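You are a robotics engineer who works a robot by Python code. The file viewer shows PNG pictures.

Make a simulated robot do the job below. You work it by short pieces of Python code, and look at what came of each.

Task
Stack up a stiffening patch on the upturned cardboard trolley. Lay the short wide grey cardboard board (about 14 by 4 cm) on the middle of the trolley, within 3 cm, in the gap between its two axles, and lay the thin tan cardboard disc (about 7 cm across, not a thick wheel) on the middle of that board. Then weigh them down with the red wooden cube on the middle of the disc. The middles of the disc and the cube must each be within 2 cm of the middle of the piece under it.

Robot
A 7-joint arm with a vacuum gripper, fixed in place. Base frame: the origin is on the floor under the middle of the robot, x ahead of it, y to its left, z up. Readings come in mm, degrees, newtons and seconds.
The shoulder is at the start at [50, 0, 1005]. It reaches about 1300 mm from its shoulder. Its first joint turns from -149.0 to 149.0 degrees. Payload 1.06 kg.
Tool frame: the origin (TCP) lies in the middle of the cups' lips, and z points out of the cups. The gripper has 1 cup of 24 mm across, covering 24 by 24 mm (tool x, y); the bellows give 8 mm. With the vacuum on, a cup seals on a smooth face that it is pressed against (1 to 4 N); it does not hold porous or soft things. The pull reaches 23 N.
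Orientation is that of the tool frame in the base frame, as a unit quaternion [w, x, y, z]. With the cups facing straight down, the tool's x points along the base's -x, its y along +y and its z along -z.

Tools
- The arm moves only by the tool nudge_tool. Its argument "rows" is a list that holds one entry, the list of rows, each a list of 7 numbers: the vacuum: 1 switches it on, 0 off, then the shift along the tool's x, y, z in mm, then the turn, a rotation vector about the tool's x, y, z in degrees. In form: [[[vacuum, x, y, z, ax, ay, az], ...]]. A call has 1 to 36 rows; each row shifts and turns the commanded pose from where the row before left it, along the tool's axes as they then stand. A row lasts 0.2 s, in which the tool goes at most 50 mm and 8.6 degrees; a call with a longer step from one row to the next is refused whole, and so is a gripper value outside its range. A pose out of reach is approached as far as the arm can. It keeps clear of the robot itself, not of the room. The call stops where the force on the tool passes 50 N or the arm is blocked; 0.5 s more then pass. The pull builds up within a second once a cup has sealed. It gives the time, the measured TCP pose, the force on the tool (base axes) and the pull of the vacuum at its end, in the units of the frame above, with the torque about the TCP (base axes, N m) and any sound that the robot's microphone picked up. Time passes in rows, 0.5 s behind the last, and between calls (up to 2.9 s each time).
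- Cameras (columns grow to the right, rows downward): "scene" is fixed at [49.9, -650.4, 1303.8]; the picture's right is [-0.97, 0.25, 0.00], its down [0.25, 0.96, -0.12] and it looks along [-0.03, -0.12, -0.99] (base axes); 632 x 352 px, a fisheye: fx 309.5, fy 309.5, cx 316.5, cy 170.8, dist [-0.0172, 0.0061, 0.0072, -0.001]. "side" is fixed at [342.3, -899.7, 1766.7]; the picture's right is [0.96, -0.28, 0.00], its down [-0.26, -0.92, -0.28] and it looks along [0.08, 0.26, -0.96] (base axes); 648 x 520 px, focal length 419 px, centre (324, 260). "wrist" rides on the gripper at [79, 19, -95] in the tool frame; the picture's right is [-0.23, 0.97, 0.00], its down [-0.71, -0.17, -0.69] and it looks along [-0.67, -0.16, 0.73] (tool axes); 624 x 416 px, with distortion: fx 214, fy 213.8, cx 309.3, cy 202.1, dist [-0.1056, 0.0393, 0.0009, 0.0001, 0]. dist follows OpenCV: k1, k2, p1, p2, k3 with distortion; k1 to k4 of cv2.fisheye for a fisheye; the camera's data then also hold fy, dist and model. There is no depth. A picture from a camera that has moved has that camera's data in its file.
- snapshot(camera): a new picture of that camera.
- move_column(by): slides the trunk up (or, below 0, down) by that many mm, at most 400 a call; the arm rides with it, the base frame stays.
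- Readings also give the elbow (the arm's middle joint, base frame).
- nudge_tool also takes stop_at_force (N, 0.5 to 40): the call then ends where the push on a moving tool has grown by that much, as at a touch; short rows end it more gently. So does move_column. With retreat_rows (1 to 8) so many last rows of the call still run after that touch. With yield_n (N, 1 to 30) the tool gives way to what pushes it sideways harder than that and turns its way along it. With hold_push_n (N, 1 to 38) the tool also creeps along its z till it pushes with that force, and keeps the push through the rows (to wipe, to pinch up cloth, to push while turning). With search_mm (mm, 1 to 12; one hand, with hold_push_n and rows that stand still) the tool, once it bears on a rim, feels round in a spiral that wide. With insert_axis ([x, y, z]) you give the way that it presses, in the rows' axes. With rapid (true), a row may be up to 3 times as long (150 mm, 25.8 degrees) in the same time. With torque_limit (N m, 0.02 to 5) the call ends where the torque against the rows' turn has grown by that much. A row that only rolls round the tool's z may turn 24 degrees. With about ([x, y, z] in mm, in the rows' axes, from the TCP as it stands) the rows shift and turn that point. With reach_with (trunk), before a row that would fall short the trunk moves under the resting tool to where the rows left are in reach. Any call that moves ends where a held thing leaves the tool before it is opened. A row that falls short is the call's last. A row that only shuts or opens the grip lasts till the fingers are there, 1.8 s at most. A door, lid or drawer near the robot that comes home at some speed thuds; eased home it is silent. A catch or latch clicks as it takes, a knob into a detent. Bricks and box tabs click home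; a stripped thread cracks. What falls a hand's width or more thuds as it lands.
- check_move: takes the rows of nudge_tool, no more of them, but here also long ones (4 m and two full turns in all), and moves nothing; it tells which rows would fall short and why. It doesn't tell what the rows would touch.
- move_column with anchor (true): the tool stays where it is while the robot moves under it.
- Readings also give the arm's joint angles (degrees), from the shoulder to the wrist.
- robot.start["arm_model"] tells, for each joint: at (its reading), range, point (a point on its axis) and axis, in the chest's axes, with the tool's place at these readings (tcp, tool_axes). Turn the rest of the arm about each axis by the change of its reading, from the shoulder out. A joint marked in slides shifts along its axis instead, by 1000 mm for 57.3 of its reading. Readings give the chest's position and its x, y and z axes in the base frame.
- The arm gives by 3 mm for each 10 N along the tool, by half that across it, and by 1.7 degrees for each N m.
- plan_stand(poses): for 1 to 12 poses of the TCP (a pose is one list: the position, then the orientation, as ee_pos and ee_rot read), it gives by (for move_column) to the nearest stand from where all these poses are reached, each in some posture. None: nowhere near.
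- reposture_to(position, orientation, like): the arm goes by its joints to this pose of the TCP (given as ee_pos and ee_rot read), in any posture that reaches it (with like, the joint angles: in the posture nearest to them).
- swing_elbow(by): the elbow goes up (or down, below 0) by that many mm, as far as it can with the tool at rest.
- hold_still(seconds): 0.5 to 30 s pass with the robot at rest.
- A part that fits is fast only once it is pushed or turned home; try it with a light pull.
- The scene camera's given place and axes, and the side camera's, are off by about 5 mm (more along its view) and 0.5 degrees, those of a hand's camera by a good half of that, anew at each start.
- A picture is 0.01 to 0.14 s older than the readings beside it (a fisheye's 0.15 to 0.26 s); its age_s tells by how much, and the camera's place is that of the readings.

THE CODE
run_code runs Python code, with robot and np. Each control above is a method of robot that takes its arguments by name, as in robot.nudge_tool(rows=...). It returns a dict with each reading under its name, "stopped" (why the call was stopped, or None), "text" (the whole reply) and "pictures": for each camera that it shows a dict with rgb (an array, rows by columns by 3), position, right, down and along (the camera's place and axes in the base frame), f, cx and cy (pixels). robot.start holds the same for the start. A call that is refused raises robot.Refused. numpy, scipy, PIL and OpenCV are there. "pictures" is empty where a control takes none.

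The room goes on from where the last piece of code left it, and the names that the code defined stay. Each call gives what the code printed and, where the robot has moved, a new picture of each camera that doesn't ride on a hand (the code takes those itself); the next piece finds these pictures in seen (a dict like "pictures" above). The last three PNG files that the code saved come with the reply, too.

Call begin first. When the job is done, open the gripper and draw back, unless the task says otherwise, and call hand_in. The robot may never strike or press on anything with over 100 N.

Request:
begin()

```text
The code runs in /workdir/runs/start0.
time: 0.0
ee_pos: [181.2, -604.4, 1062.9]
ee_rot: [0.0, -0.001, 1.0, -0.001]
ft_force: [-0.3, 0.7, -0.7]
ft_torque: [-0.01, -0.02, -0.01]
pull: 0.1
joint angles: [77.8, 112.1, 5.6, 5.2, 0.0, -112.1, -77.8]
elbow: [159.3, -516.4, 1216.6]
trunk travel left (down, up): [-500.0, 210.0]
chest position: [0.6, 0.8, 1005.3]
chest axes: [[1.0, 0.0002, 0.0001], [-0.0002, 1.0, 0.0001], [-0.0001, -0.0001, 1.0]]
at 0 s; pictures: scene, side
```

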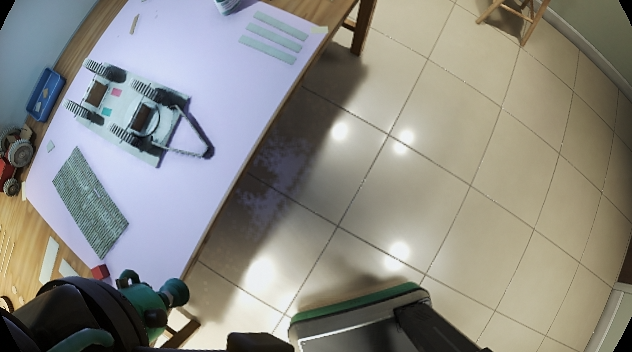

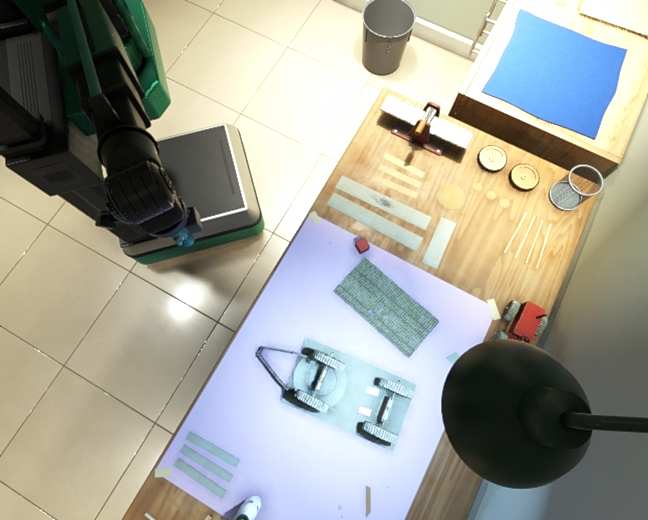

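```python
from PIL import Image
import cv2
print(robot.start.keys())
print(robot.start['arm_model'])
P=robot.start['pictures']
for k,v in P.items():
    print(k,{a:b for a,b in v.items() if a!='rgb'})
def save(img,name,crop=None,s=2):
    im=Image.fromarray(img)
    if crop: im=im.crop(crop)
    im=im.resize((im.width*s,im.height*s),Image.BICUBIC); im.save(name)
save(P['side']['rgb'],'a.png',(300,90,620,300),4)
save(P['side']['rgb'],'b.png',(230,300,470,480),5)
w=robot.snapshot(camera='wrist')
print(w['text'])
save(w['pictures']['wrist']['rgb'],'c.png')
print({a:b for a,b in w['pictures']['wrist'].items() if a!='rgb'})
```

```text
dict_keys(['stopped', 'text', 'time', 'ee_pos', 'ee_rot', 'ft_force', 'ft_torque', 'pull', 'joint angles', 'elbow', 'trunk travel left (down, up)', 'chest position', 'chest axes', 'pictures', 'arm_model'])
{'at': [77.83, 112.15, 5.6, 5.16, 0.0, -112.15, -77.85], 'range': [[-147.0, 147.0], [38.0, 138.0], [0.0, 18.0], [0.0, 18.0], [-164.0, 164.0], [-115.0, 115.0], [-172.0, 172.0]], 'point': [[50.1, 0.0, -129.9], [50.1, 0.1, 0.1], [139.5, -414.4, 172.7], [161.0, -514.1, 214.2], [161.0, -514.1, 214.2], [180.5, -604.7, 251.9], [180.5, -604.7, 186.9]], 'axis': [[-0.0001, -0.0001, -1.0], [-0.9775, -0.2108, 0.0001], [0.1953, -0.9054, 0.377], [0.1953, -0.9054, 0.377], [0.1953, -0.9054, 0.377], [-0.9775, -0.2108, 0.0001], [-0.0001, -0.0001, -1.0]], 'slides': [False, False, True, True, False, False, False], 'tcp': [180.5, -604.7, 58.9], 'tool_axes': [[-1.0, -0.0003, 0.0001], [-0.0003, 1.0, -0.0001], [-0.0001, -0.0001, -1.0]]}
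scene {'position': array([  49.9, -650.4, 1303.8]), 'right': array([-0.9674,  0.2534,  0.    ]), 'down': array([ 0.2516,  0.9604, -0.1198]), 'along': array([-0.0304, -0.1159, -0.9928]), 'f': 309.5, 'cx': 316.5, 'cy': 170.8, 'fy': 309.5, 'dist': array([-0.0172,  0.0061,  0.0072, -0.001 ]), 'model': 'fisheye', 'age_s': 0.166}
wrist {'position': array([ 101.9, -586.9, 1157.8]), 'right': array([2.352e-01, 9.720e-01, 4.000e-04]), 'down': array([ 0.7072, -0.1713,  0.6859]), 'along': array([ 0.6668, -0.1611, -0.7276]), 'f': 214.0, 'cx': 309.3, 'cy': 202.1, 'fy': 213.8, 'dist': array([-1.056e-01,  3.930e-02,  9.000e-04,  1.000e-04,  0.000e+00]), 'model': 'radial', 'age_s': 0.105}
side {'position': array([ 342.3, -899.7, 1766.7]), 'right': array([ 0.9613, -0.2755,  0.    ]), 'down': array([-0.2649, -0.9242, -0.2751]), 'along': array([ 0.0758,  0.2644, -0.9614]), 'f': 419.2, 'cx': 324.0, 'cy': 260.0, 'age_s': 0.112}
taken
{'position': array([ 101.9, -586.9, 1157.8]), 'right': array([2.352e-01, 9.720e-01, 4.000e-04]), 'down': array([ 0.7072, -0.1713,  0.6859]), 'along': array([ 0.6668, -0.1611, -0.7276]), 'f': 214.0, 'cx': 309.3, 'cy': 202.1, 'fy': 213.8, 'dist': array([-1.056e-01,  3.930e-02,  9.000e-04,  1.000e-04,  0.000e+00]), 'model': 'radial', 'age_s': 0.105}
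at 0 s; pictures: a.png, b.png, c.png
```

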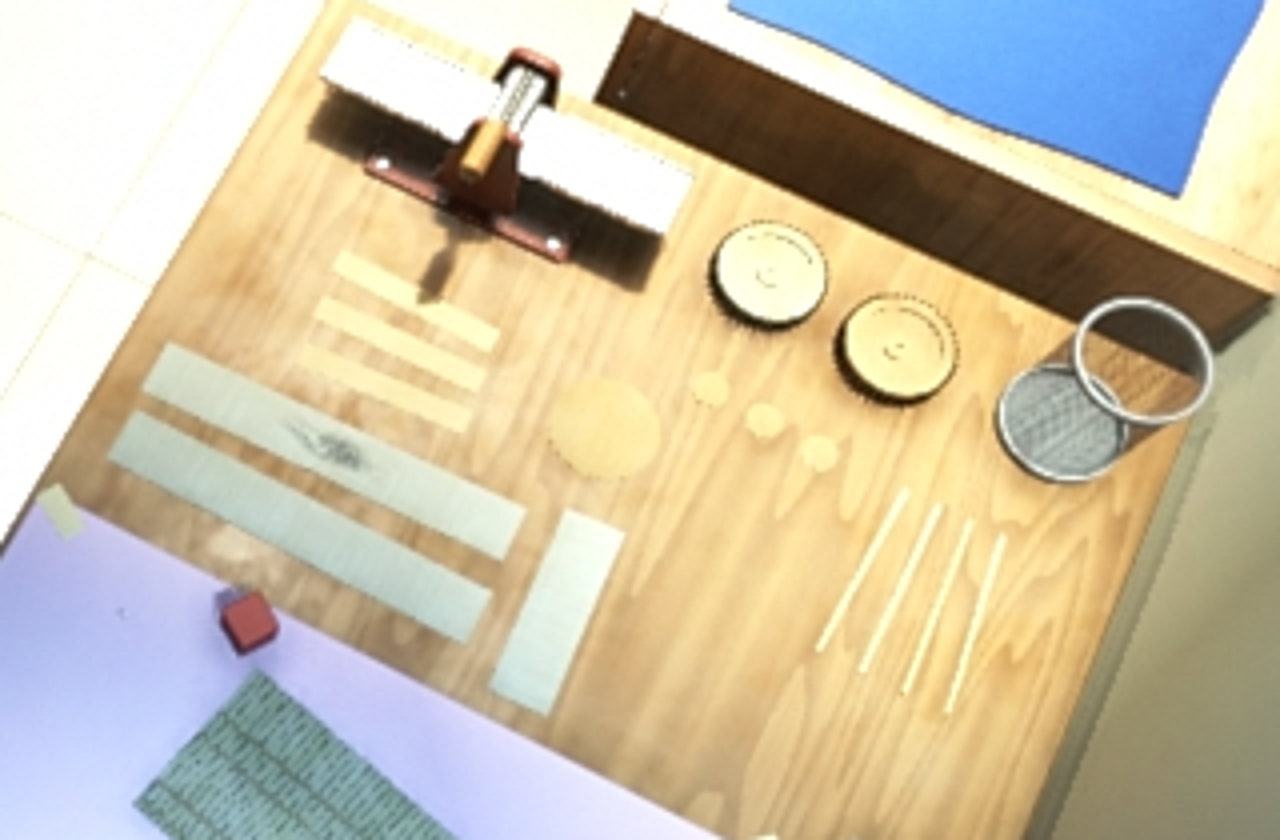

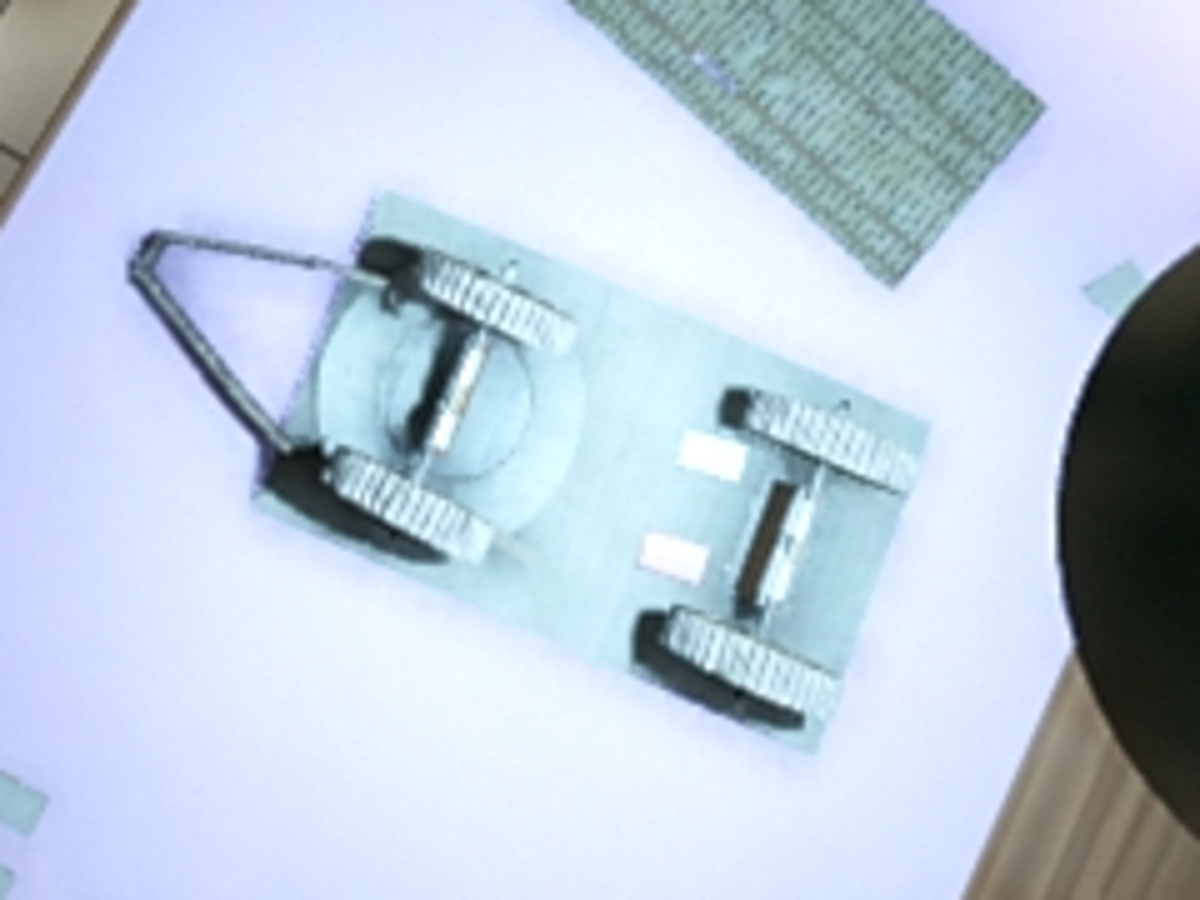

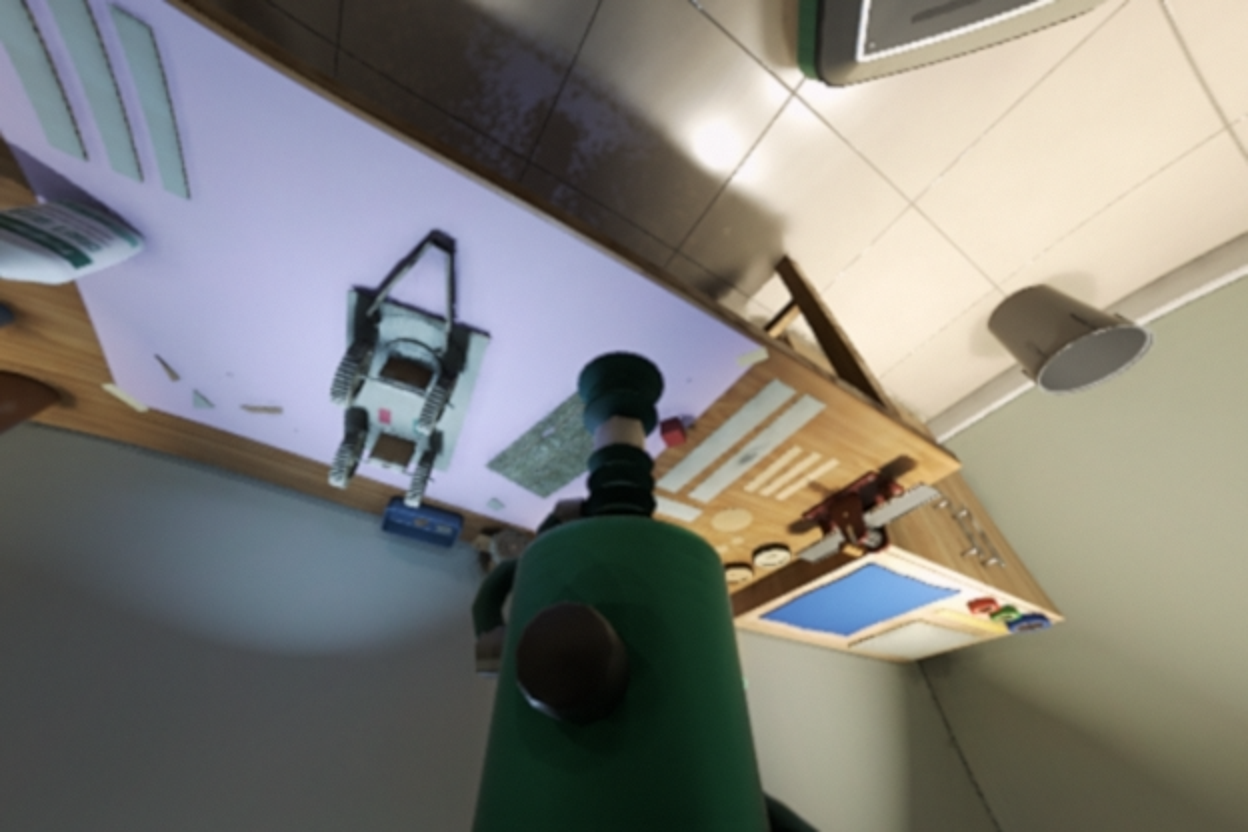

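```python
from scipy.spatial.transform import Rotation as Rot
def K_(c): return np.array([[c['f'],0,c['cx']],[0,c.get('fy',c['f']),c['cy']],[0,0,1.]])
def Rc(c):
    R=np.array([c['right'],c['down'],c['along']],float).T
    U,S,Vt=np.linalg.svd(R); return U@Vt
def ray(c,u,v):
    p=np.array([[[u,v]]],float)
    if c.get('model')=='fisheye': x=cv2.fisheye.undistortPoints(p,K_(c),np.array(c['dist'],float))[0,0]
    elif c.get('model')=='radial': x=cv2.undistortPointsIter(p,K_(c),np.array(c['dist'],float),None,None,(cv2.TERM_CRITERIA_COUNT|cv2.TERM_CRITERIA_EPS,100,1e-9))[0,0]
    else: x=np.array([(u-c['cx'])/c['f'],(v-c['cy'])/c['f']])
    d=Rc(c)@np.array([x[0],x[1],1]); return np.array(c['position'],float),d/np.linalg.norm(d)
def onz(c,u,v,z):
    o,d=ray(c,u,v); return o+d*(z-o[2])/d[2]
def proj(c,p):
    p=np.atleast_2d(np.array(p,float))
    q=(p-c['position'])@Rc(c)
    x=q[:,0]/q[:,2]; y=q[:,1]/q[:,2]
    if c.get('model')=='fisheye':
        r=np.hypot(x,y); th=np.arctan(r); k=c['dist']
        td=th*(1+k[0]*th**2+k[1]*th**4+k[2]*th**6+k[3]*th**8); s=td/np.maximum(r,1e-9); x=x*s;y=y*s
    elif c.get('model')=='radial':
        k1,k2,p1,p2,k3=c['dist']; r2=x*x+y*y; s=1+k1*r2+k2*r2**2+k3*r2**3
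        x,y=x*s+2*p1*x*y+p2*(r2+2*x*x), y*s+p1*(r2+2*y*y)+2*p2*x*y
    out=np.stack([c['cx']+c['f']*x,c['cy']+c.get('fy',c['f'])*y],1)
    out[q[:,2]<=0]=-1e4
    return out
def tri(*obs):
    A=np.zeros((3,3));b=np.zeros(3);rs=[]
    for c,u,v in obs:
        o,d=ray(c,u,v);M=np.eye(3)-np.outer(d,d);A+=M;b+=M@o;rs.append((o,M))
    p=np.linalg.solve(A,b)
    return p.round(1),[round(float(np.linalg.norm(M@(p-o))),1) for o,M in rs]
def ortho(c,x0,x1,y0,y1,z,s=2,grid=50,name=None):
    xs=np.arange(x0,x1,1/s); ys=np.arange(y1,y0,-1/s)
    X,Y=np.meshgrid(xs,ys)
    uv=proj(c,np.stack([X.ravel(),Y.ravel(),np.full(X.size,z)],1)).astype(np.float32)
    im=cv2.remap(c['rgb'],uv[:,0].reshape(X.shape),uv[:,1].reshape(X.shape),cv2.INTER_CUBIC)
    if grid:
        im=im.copy()
        for x in range(int(np.ceil(x0/grid))*grid,int(x1),grid):
            for y in range(int(np.ceil(y0/grid))*grid,int(y1),grid):
                cv2.drawMarker(im,(int((x-x0)*s),int((y1-y)*s)),(255,0,0),cv2.MARKER_CROSS,8,1)
            cv2.putText(im,str(x),(int((x-x0)*s)-12,12),0,0.4,(255,0,0),1)
        for y in range(int(np.ceil(y0/grid))*grid,int(y1),grid):
            cv2.putText(im,str(y),(0,int((y1-y)*s)+4),0,0.4,(255,0,0),1)
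    if name: Image.fromarray(im).save(name)
    return im
S0,C0,W0=P['side'],P['scene'],P['wrist']
print('cube',tri((S0,362.3,245),(C0,100,272),(W0,336.5,216)))
print('mat corner',tri((S0,368,258),(C0,103,259)))
print('mat corner',tri((S0,409,357.5),(C0,52,182)),tri((S0,409,357.5),(C0,77,146)))
print('mat corner',tri((S0,439,321.5),(C0,52,182),(W0,272,248)))
print('strip',tri((S0,239,459),(C0,293,64),(W0,94,98)))
save(C0['rgb'],'a.png',(0,0,340,352),3)
```

```text
cube (array([ 523.3, -616.9,  773.4]), [1.4, 4.6, 3.4])
mat corner (array([ 531. , -645.6,  747.2]), [0.7, 0.7])
mat corner (array([ 550. , -862.8,  834.4]), [46.1, 46.1]) (array([ 546.5, -906.3,  764.1]), [0.4, 0.4])
mat corner (array([ 646.5, -845.8,  758.1]), [1.5, 5.9, 4.9])
strip (array([  82.4, -992.4,  726.1]), [33.2, 74.1, 44.6])
at 0 s; pictures: a.png
```

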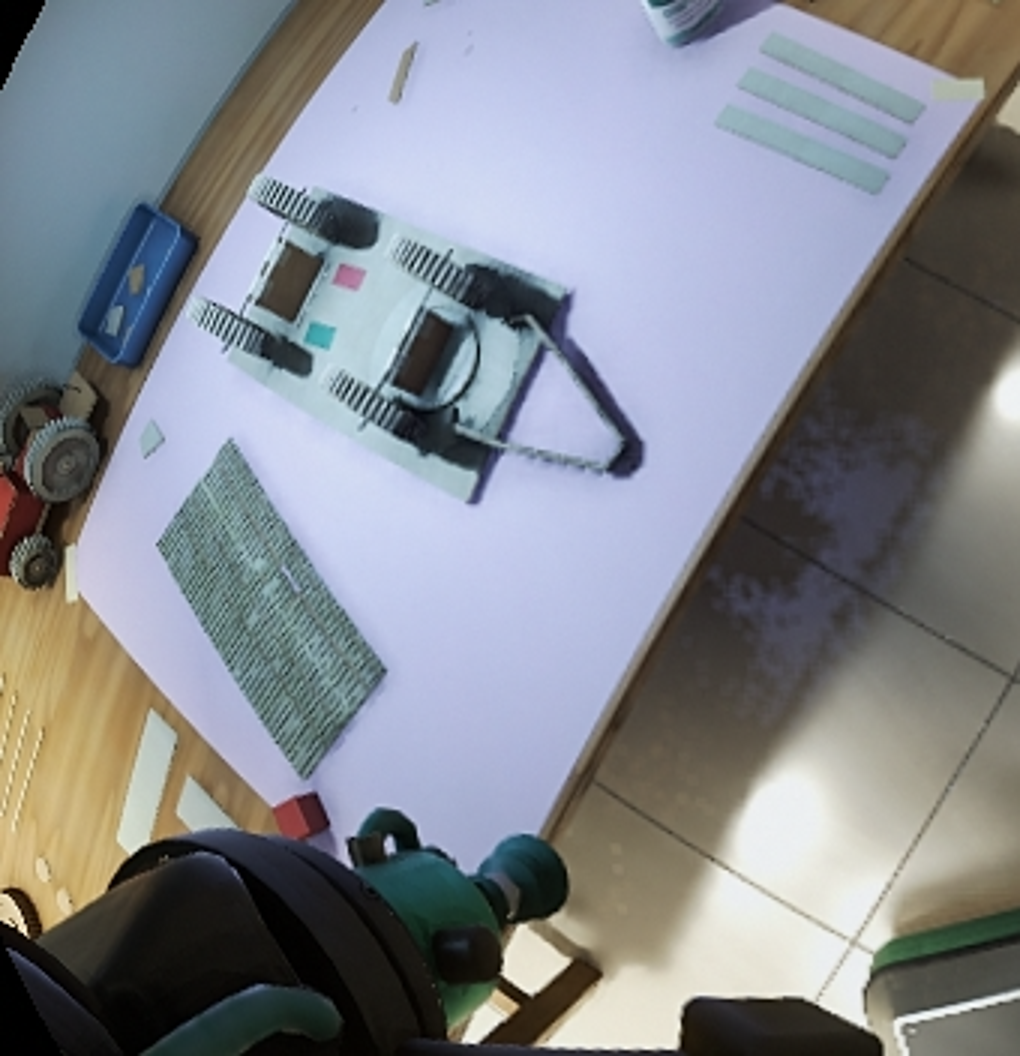

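```python
ortho(S0,100,1100,-1250,-250,752,s=1,name='a.png')
ortho(S0,220,620,-1100,-800,755,s=3,name='b.png')
ortho(C0,220,620,-1100,-800,755,s=3,name='c.png');
```

```text
at 0 s; pictures: a.png, b.png, c.png
```

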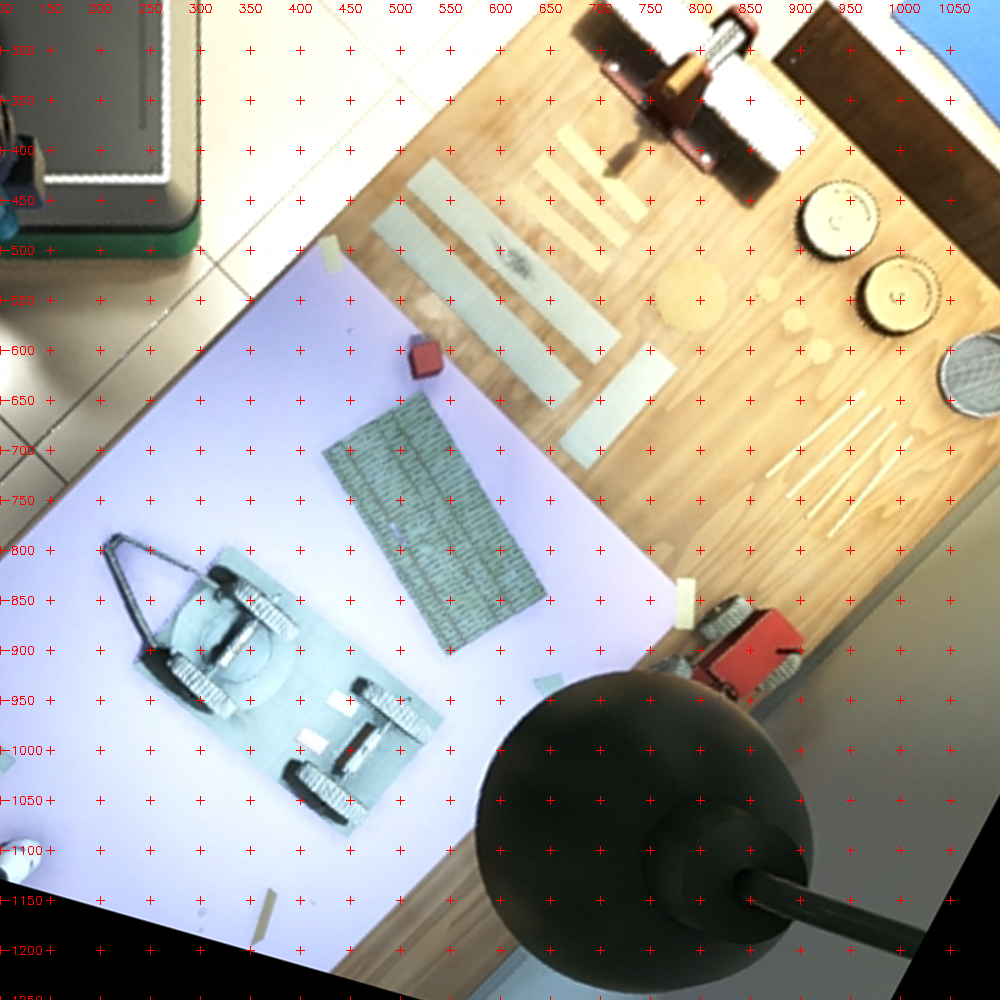

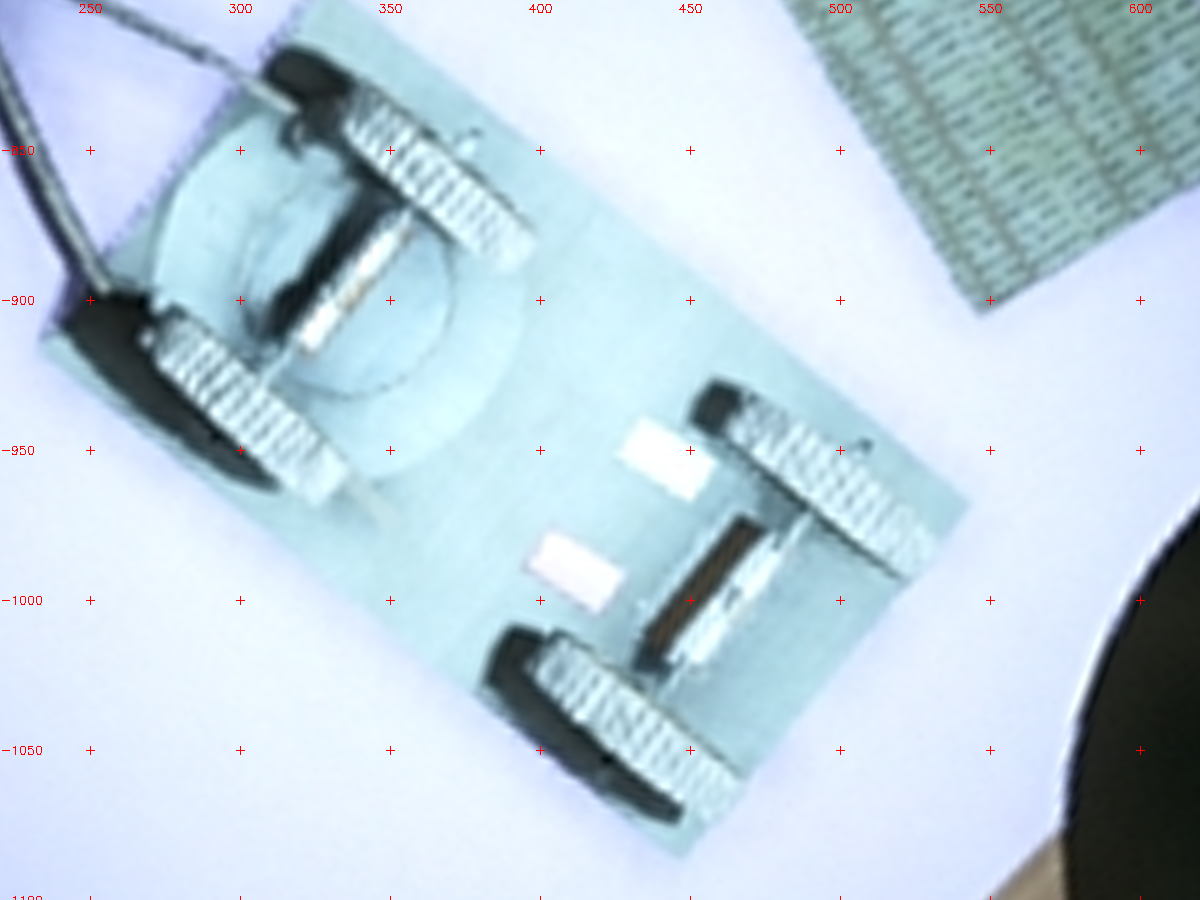

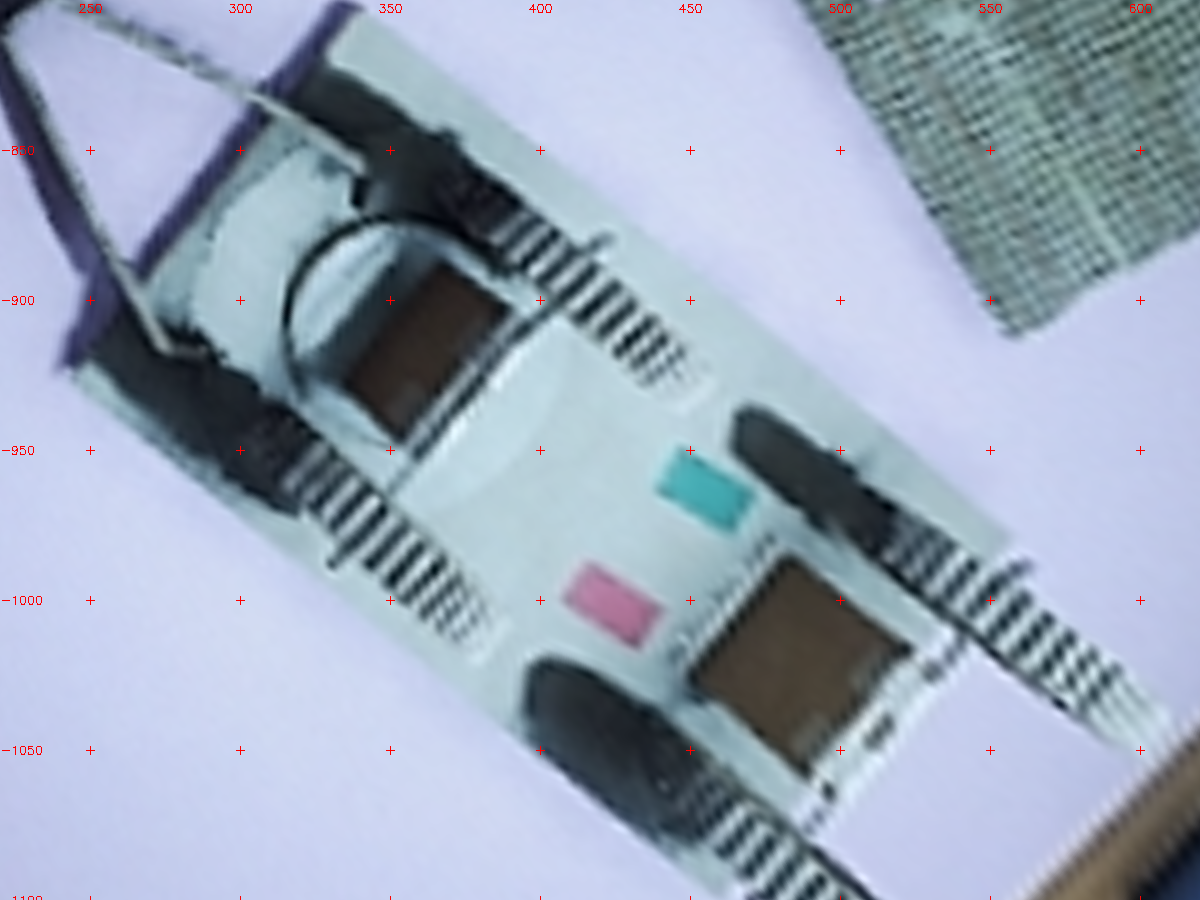

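```python
R0=np.diag([-1.,1,-1])
def Ryaw(psi): return Rot.from_euler('z',psi,degrees=True).as_matrix()@R0
def Rq(q): return Rot.from_quat([q[1],q[2],q[3],q[0]]).as_matrix()
last=robot.start
VAC=0
def show(r):
    print('t',r['time'],'pos',r['ee_pos'],'rot',r['ee_rot'],'F',r['ft_force'],'T',r['ft_torque'],'pull',r['pull'],'J',r['joint angles'],'stopped',r['stopped'])
    for l in r['text'].split('\n'):
        if any(w in l.lower() for w in ['sound','short','heard','thud','click']): print('   ',l)
def mkrows(p,R,step=30,astep=6,p0=None,Rs=None):
    p0=np.array(last['ee_pos'],float) if p0 is None else np.array(p0,float)
    Rs=Rq(last['ee_rot']) if Rs is None else Rs
    p=np.array(p,float)
    rv=Rot.from_matrix(Rs.T@R).as_rotvec()
    n=int(max(1,np.ceil(np.linalg.norm(p-p0)/step),np.ceil(np.degrees(np.linalg.norm(rv))/astep)))
    rows=[];Rk=Rs
    for i in range(n):
        rows.append([VAC]+list(map(float,Rk.T@(p-p0)/n))+list(map(float,np.degrees(rv)/n)))
        Rk=Rk@Rot.from_rotvec(rv/n).as_matrix()
    return rows
def nudge(rows,**kw):
    global last
    last=robot.nudge_tool(rows=[rows],**kw); show(last); return last
def go(p,R,step=30,astep=6,**kw):
    if np.isscalar(R): R=Ryaw(R)
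    rows=mkrows(p,R,step,astep)
    for i in range(0,len(rows),36):
        r=nudge(rows[i:i+36],**kw)
        if r['stopped']: break
    return r
def snap(cam='wrist',name=None,s=2):
    c=robot.snapshot(camera=cam)['pictures'][cam]
    if name: save(c['rgb'],name,s=s)
    return c
Rt=Ryaw(-30)@Rot.from_euler('y',-35,degrees=True).as_matrix()
print(Rt[:,2], Rt@np.array([-0.67,-0.16,0.73]))
rows=mkrows([260,-620,1000],Rt)
print(robot.check_move(rows=[rows])['text'])
```

```text
[ 0.49673176 -0.28678822 -0.81915204] [ 0.75791653 -0.6223354  -0.21368478]
every row is in reach
at 0 s; pictures: scene, side
```

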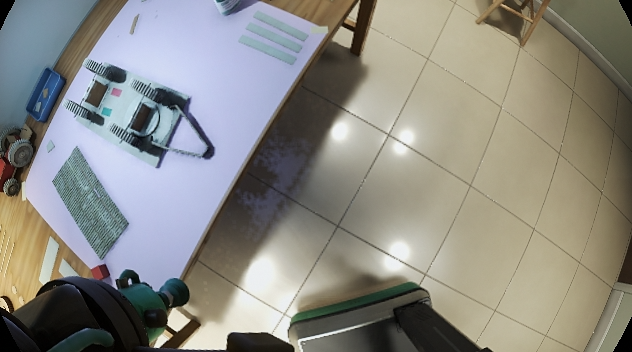

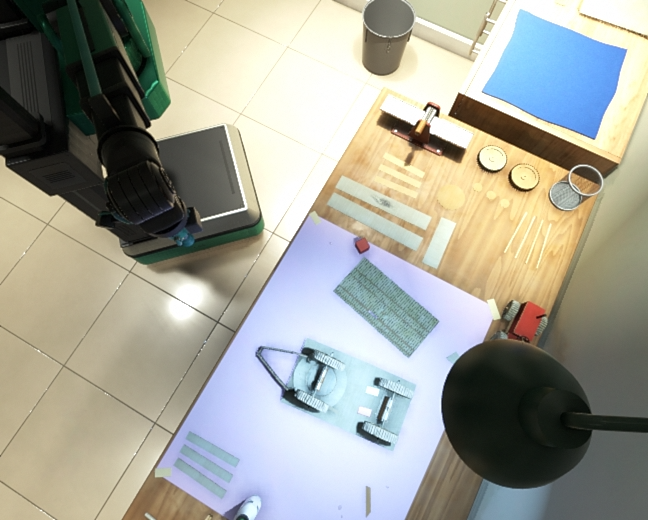

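```python
go([260,-620,1000],Rt)
W1=snap('wrist','a.png')
```

```text
t 2.1 pos [259.7, -619.6, 1001.5] rot [0.291, 0.249, 0.921, -0.077] F [0.8, 0.5, 0.0] T [0.02, 0.02, 0.0] pull 0.0 J [78.6, 105.0, 3.6, 3.1, 25.8, -81.2, -46.8] stopped None
at 2 s; pictures: scene, side, a.png
```

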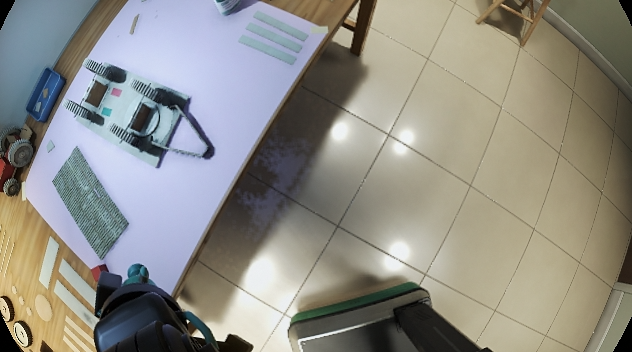

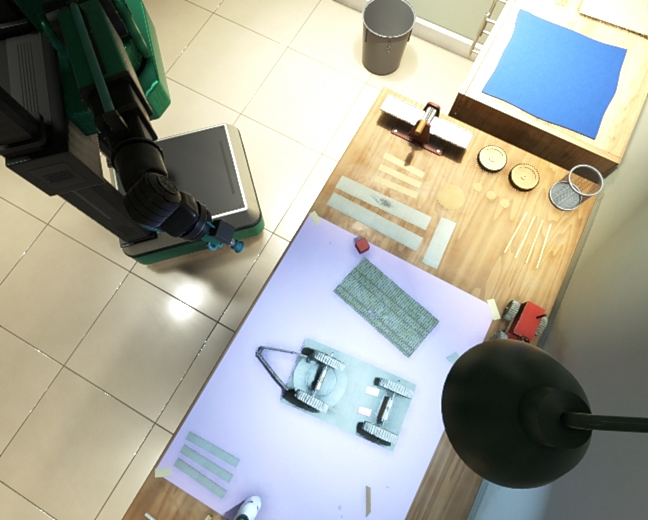

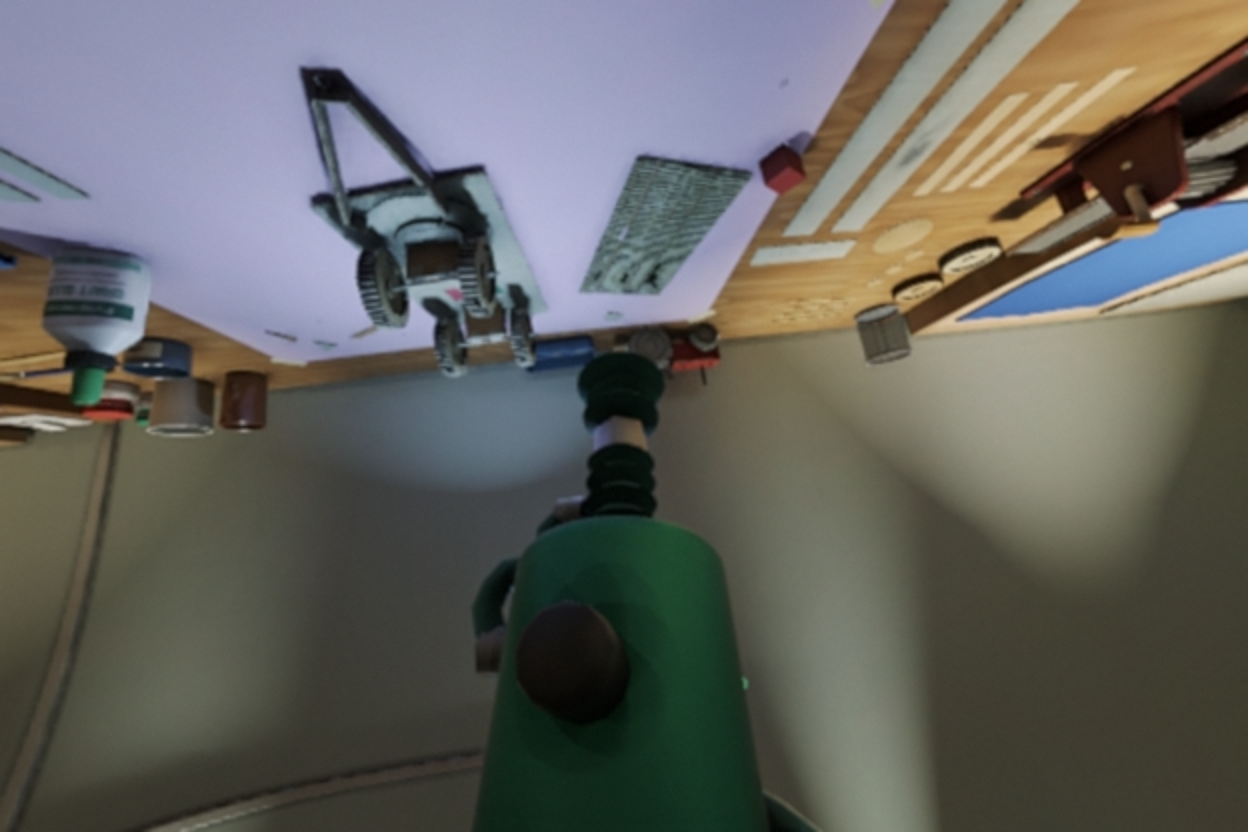

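```python
im=cv2.resize(W1['rgb'],None,fx=2,fy=2,interpolation=cv2.INTER_CUBIC)
for z in [900,1000,1100,1200,1300,1350,1400,1450,1500]:
    pts=np.array([onz(S0,515+75*np.cos(a),413+75*np.sin(a),z) for a in np.linspace(0,6.283,30)])
    uv=proj(W1,pts)*2
    print(z,pts.mean(0).round(),np.ptp(pts[:,0]).round(),uv.mean(0).round())
    cv2.polylines(im,[uv.astype(np.int32)],True,(255,255,0),1)
    cv2.putText(im,str(z),tuple(int(a) for a in uv[0]),0,0.5,(255,255,0),1)
Image.fromarray(im).save('a.png')
save(seen['side']['rgb'],'b.png',(100,150,280,290),6)
```

```text
900 [  689. -1060.   900.] 301.0 [582. 425.]
1000 [  649. -1042.  1000.] 267.0 [580. 484.]
1100 [  609. -1023.  1100.] 232.0 [578. 553.]
1200 [  569. -1005.  1200.] 197.0 [575. 635.]
1300 [ 529. -986. 1300.] 162.0 [572. 734.]
1350 [ 509. -977. 1350.] 145.0 [570. 792.]
1400 [ 489. -968. 1400.] 128.0 [568. 861.]
1450 [ 469. -958. 1450.] 110.0 [564. 950.]
1500 [ 449. -949. 1500.] 93.0 [ 557. 1083.]
at 2 s; pictures: a.png, b.png
```

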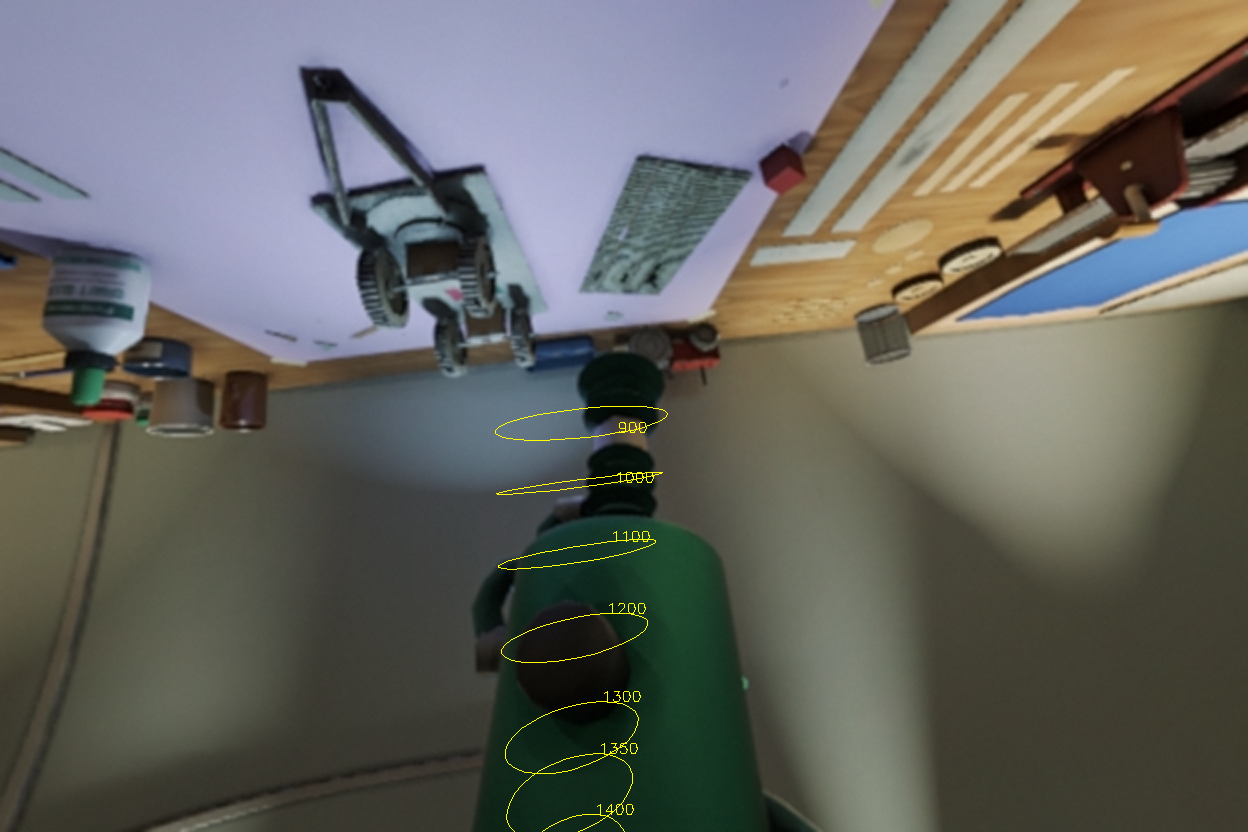

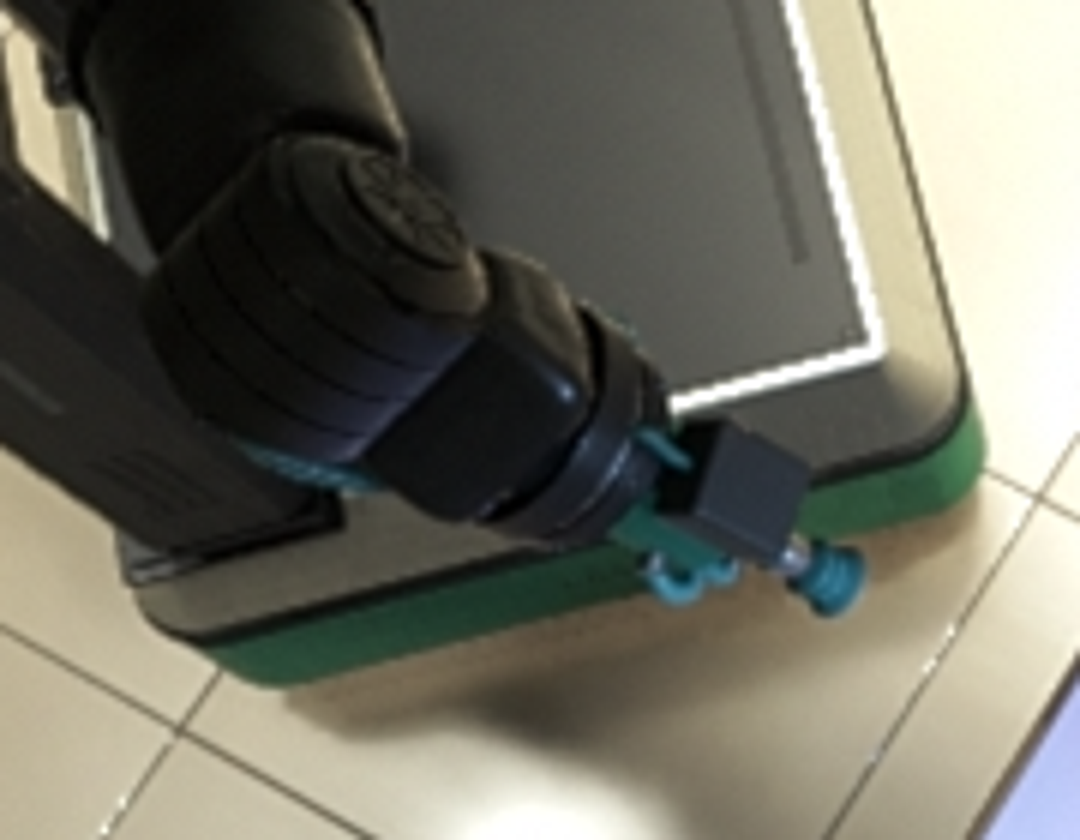

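```python
Rt=Ryaw(5)@Rot.from_euler('y',-40,degrees=True).as_matrix()
rows=mkrows([290,-600,1000],Rt)
print(robot.check_move(rows=[rows])['text'])
go([290,-600,1000],Rt)
W2=snap('wrist')
im=cv2.resize(W2['rgb'],None,fx=2,fy=2,interpolation=cv2.INTER_CUBIC)
for z in [1100,1200,1250,1300,1350,1400]:
    pts=np.array([onz(S0,515+75*np.cos(a),413+75*np.sin(a),z) for a in np.linspace(0,6.283,30)])
    uv=proj(W2,pts)*2
    cv2.polylines(im,[uv.astype(np.int32)],True,(255,255,0),1)
    cv2.putText(im,str(z),tuple(int(a) for a in uv[0]),0,0.5,(255,255,0),1)
Image.fromarray(im).save('a.png')
s=snap('side');save(s['rgb'],'b.png',(100,130,280,270),6)
```

```text
every row is in reach
t 3.7 pos [290.0, -601.6, 1000.0] rot [0.342, -0.044, 0.939, 0.012] F [-1.5, 0.1, -0.7] T [0.0, -0.02, 0.0] pull 0.1 J [79.2, 102.9, 4.7, 4.3, 40.0, -96.1, -77.7] stopped None
at 4 s; pictures: scene, side, a.png, b.png
```

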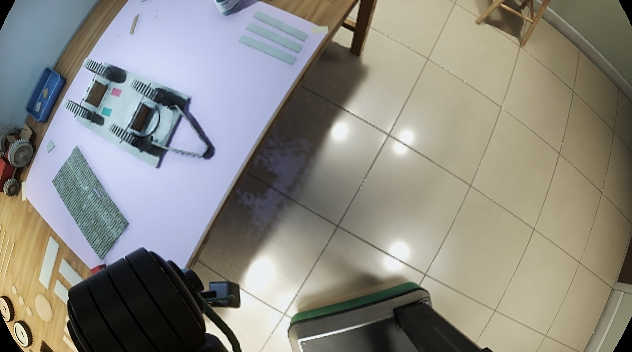

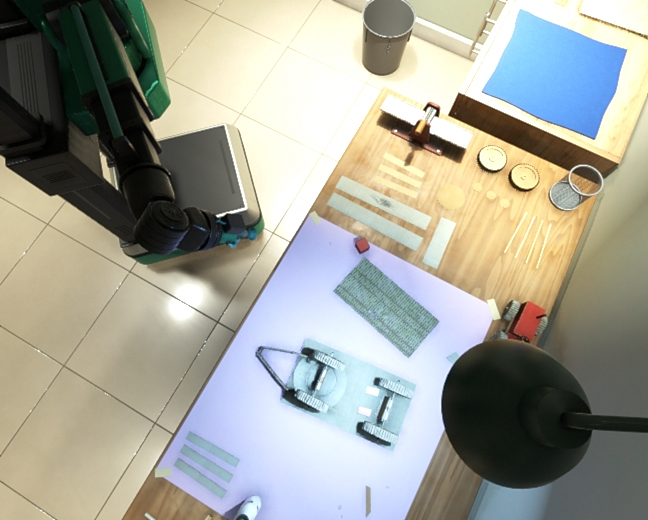

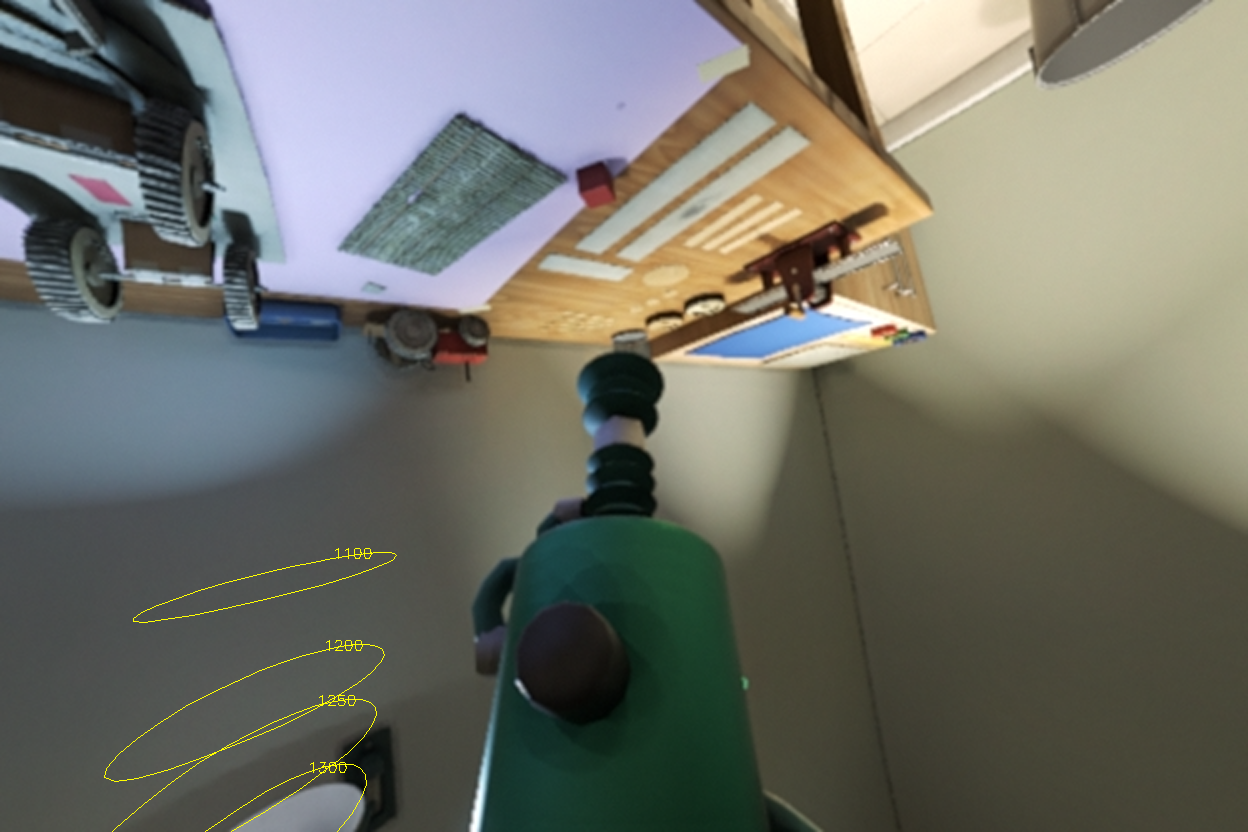

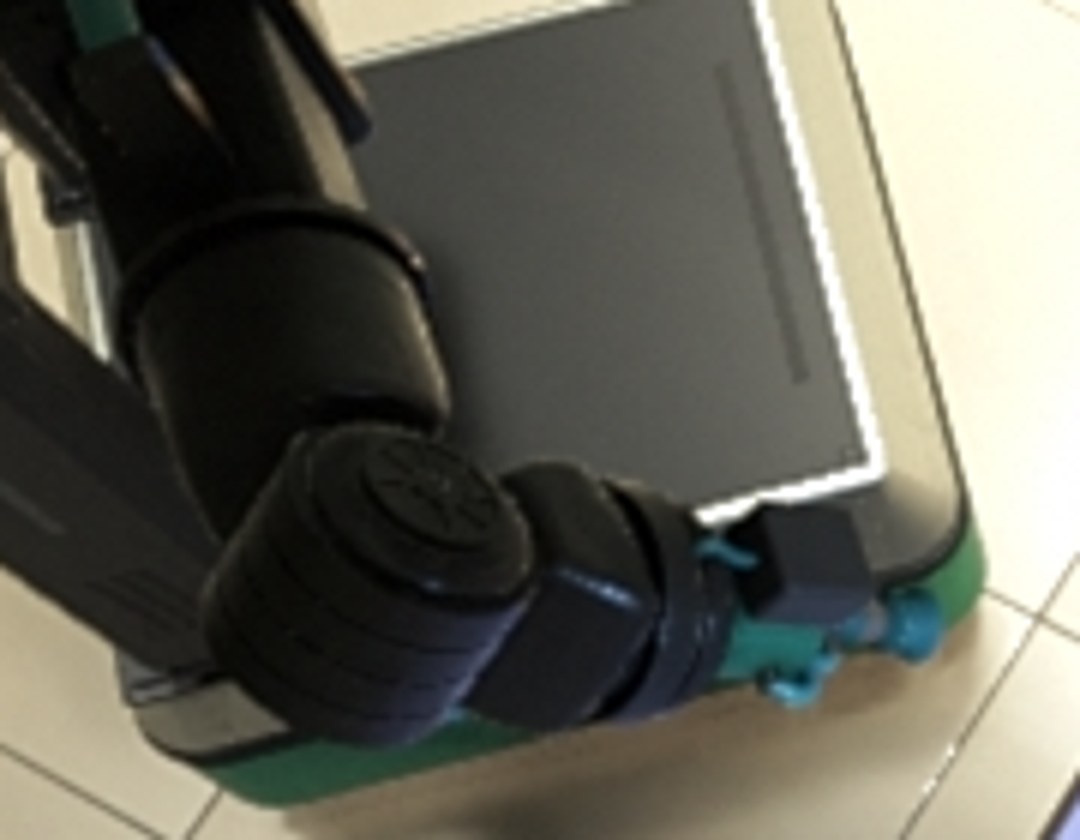

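```python
go([400,-680,980],-40)
go([480,-800,940],-114.5)
W3=snap('wrist','a.png')
```

```text
t 6.2 pos [400.3, -679.9, 979.1] rot [-0.004, 0.343, 0.939, 0.0] F [-0.2, 0.6, -0.2] T [0.04, 0.01, -0.04] pull 0.1 J [62.7, 102.3, 8.9, 8.5, -0.2, -102.7, -22.6] stopped None
t 9.2 pos [480.5, -799.7, 938.8] rot [-0.003, 0.843, 0.539, 0.003] F [-0.7, -0.5, 0.2] T [-0.02, -0.01, -0.02] pull 0.0 J [61.8, 97.9, 12.7, 12.4, 0.4, -98.4, 53.0] stopped None
at 9 s; pictures: scene, side, a.png
```

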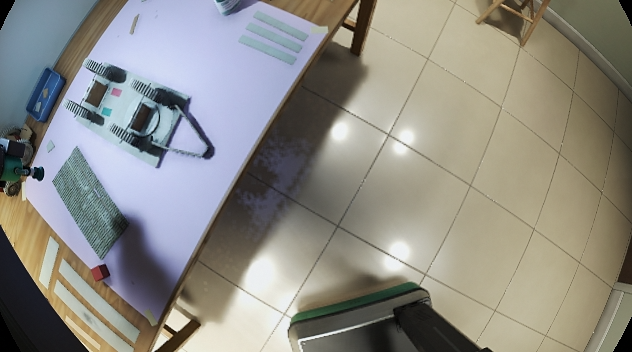

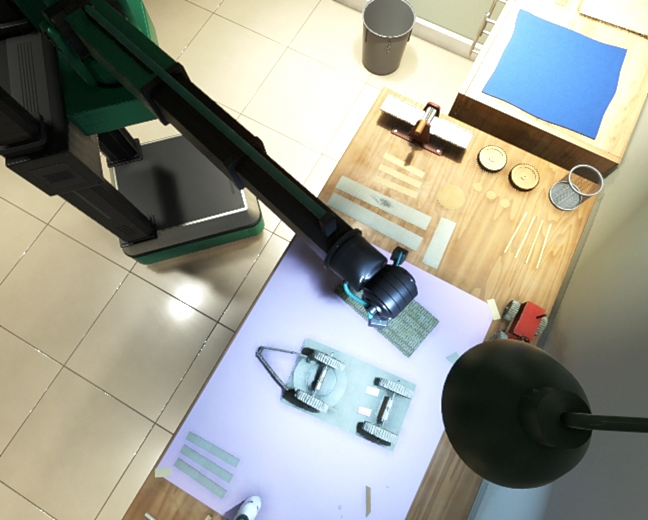

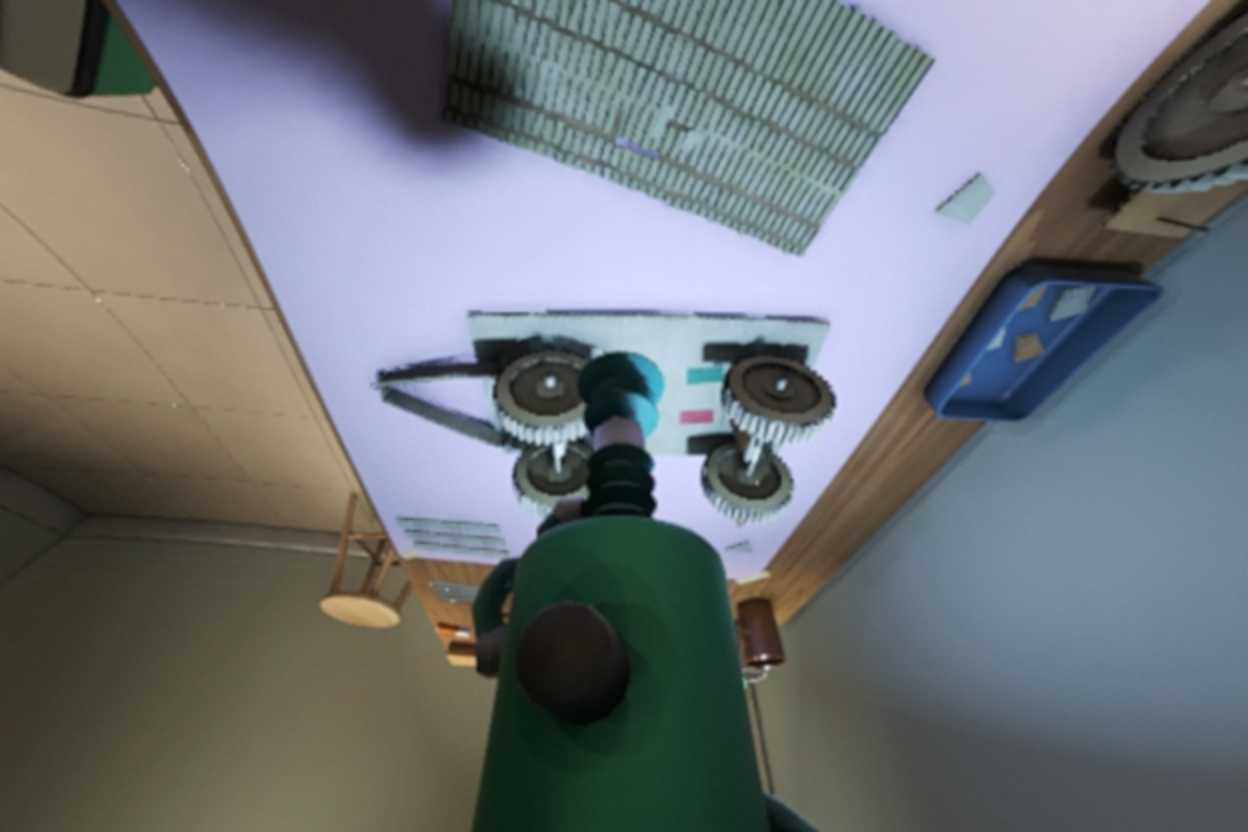

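```python
def so(x,y,z=755): return tuple(proj(S0,[x,y,z])[0])
def co(x,y,z=755): return tuple(proj(C0,[x,y,z])[0])
print('front axle end',tri((W3,275,191),(S0,*so(378,-844)),(C0,*co(422,-879))))
print('rear axle end',tri((W3,391,192.5),(S0,*so(509,-948)),(C0,*co(562,-989))))
print('deck corner rear',tri((W3,414.5,161.5),(S0,*so(543,-967))))
print('deck corner front',tri((W3,234.5,157),(S0,230+385/5,300+191/5),(C0,*co(338,-803))))
print('pink',tri((W3,348,208.3),(S0,*so(411.5,-990.5)),(C0,*co(424,-1001.5))))
go([400,-935,930],-114.5)
W4=snap('wrist','a.png')
```

```text
front axle end (array([ 378.8, -850.4,  816.7]), [2.9, 4.3, 2.7])
rear axle end (array([ 500.5, -946.3,  819.7]), [2.3, 2.5, 2.3])
deck corner rear (array([ 546. , -967.4,  758.8]), [3.7, 3.7])
deck corner front (array([ 334.6, -798.6,  755.4]), [4.1, 5.3, 4.7])
pink (array([ 415.1, -991.4,  762.7]), [4.2, 4.4, 4.8])
t 10.8 pos [398.2, -934.9, 929.6] rot [0.002, 0.839, 0.544, -0.001] F [-0.1, -0.3, 0.0] T [0.02, 0.0, 0.01] pull 0.0 J [69.5, 96.8, 15.2, 14.8, -0.1, -96.5, 44.7] stopped None
at 11 s; pictures: scene, side, a.png
```

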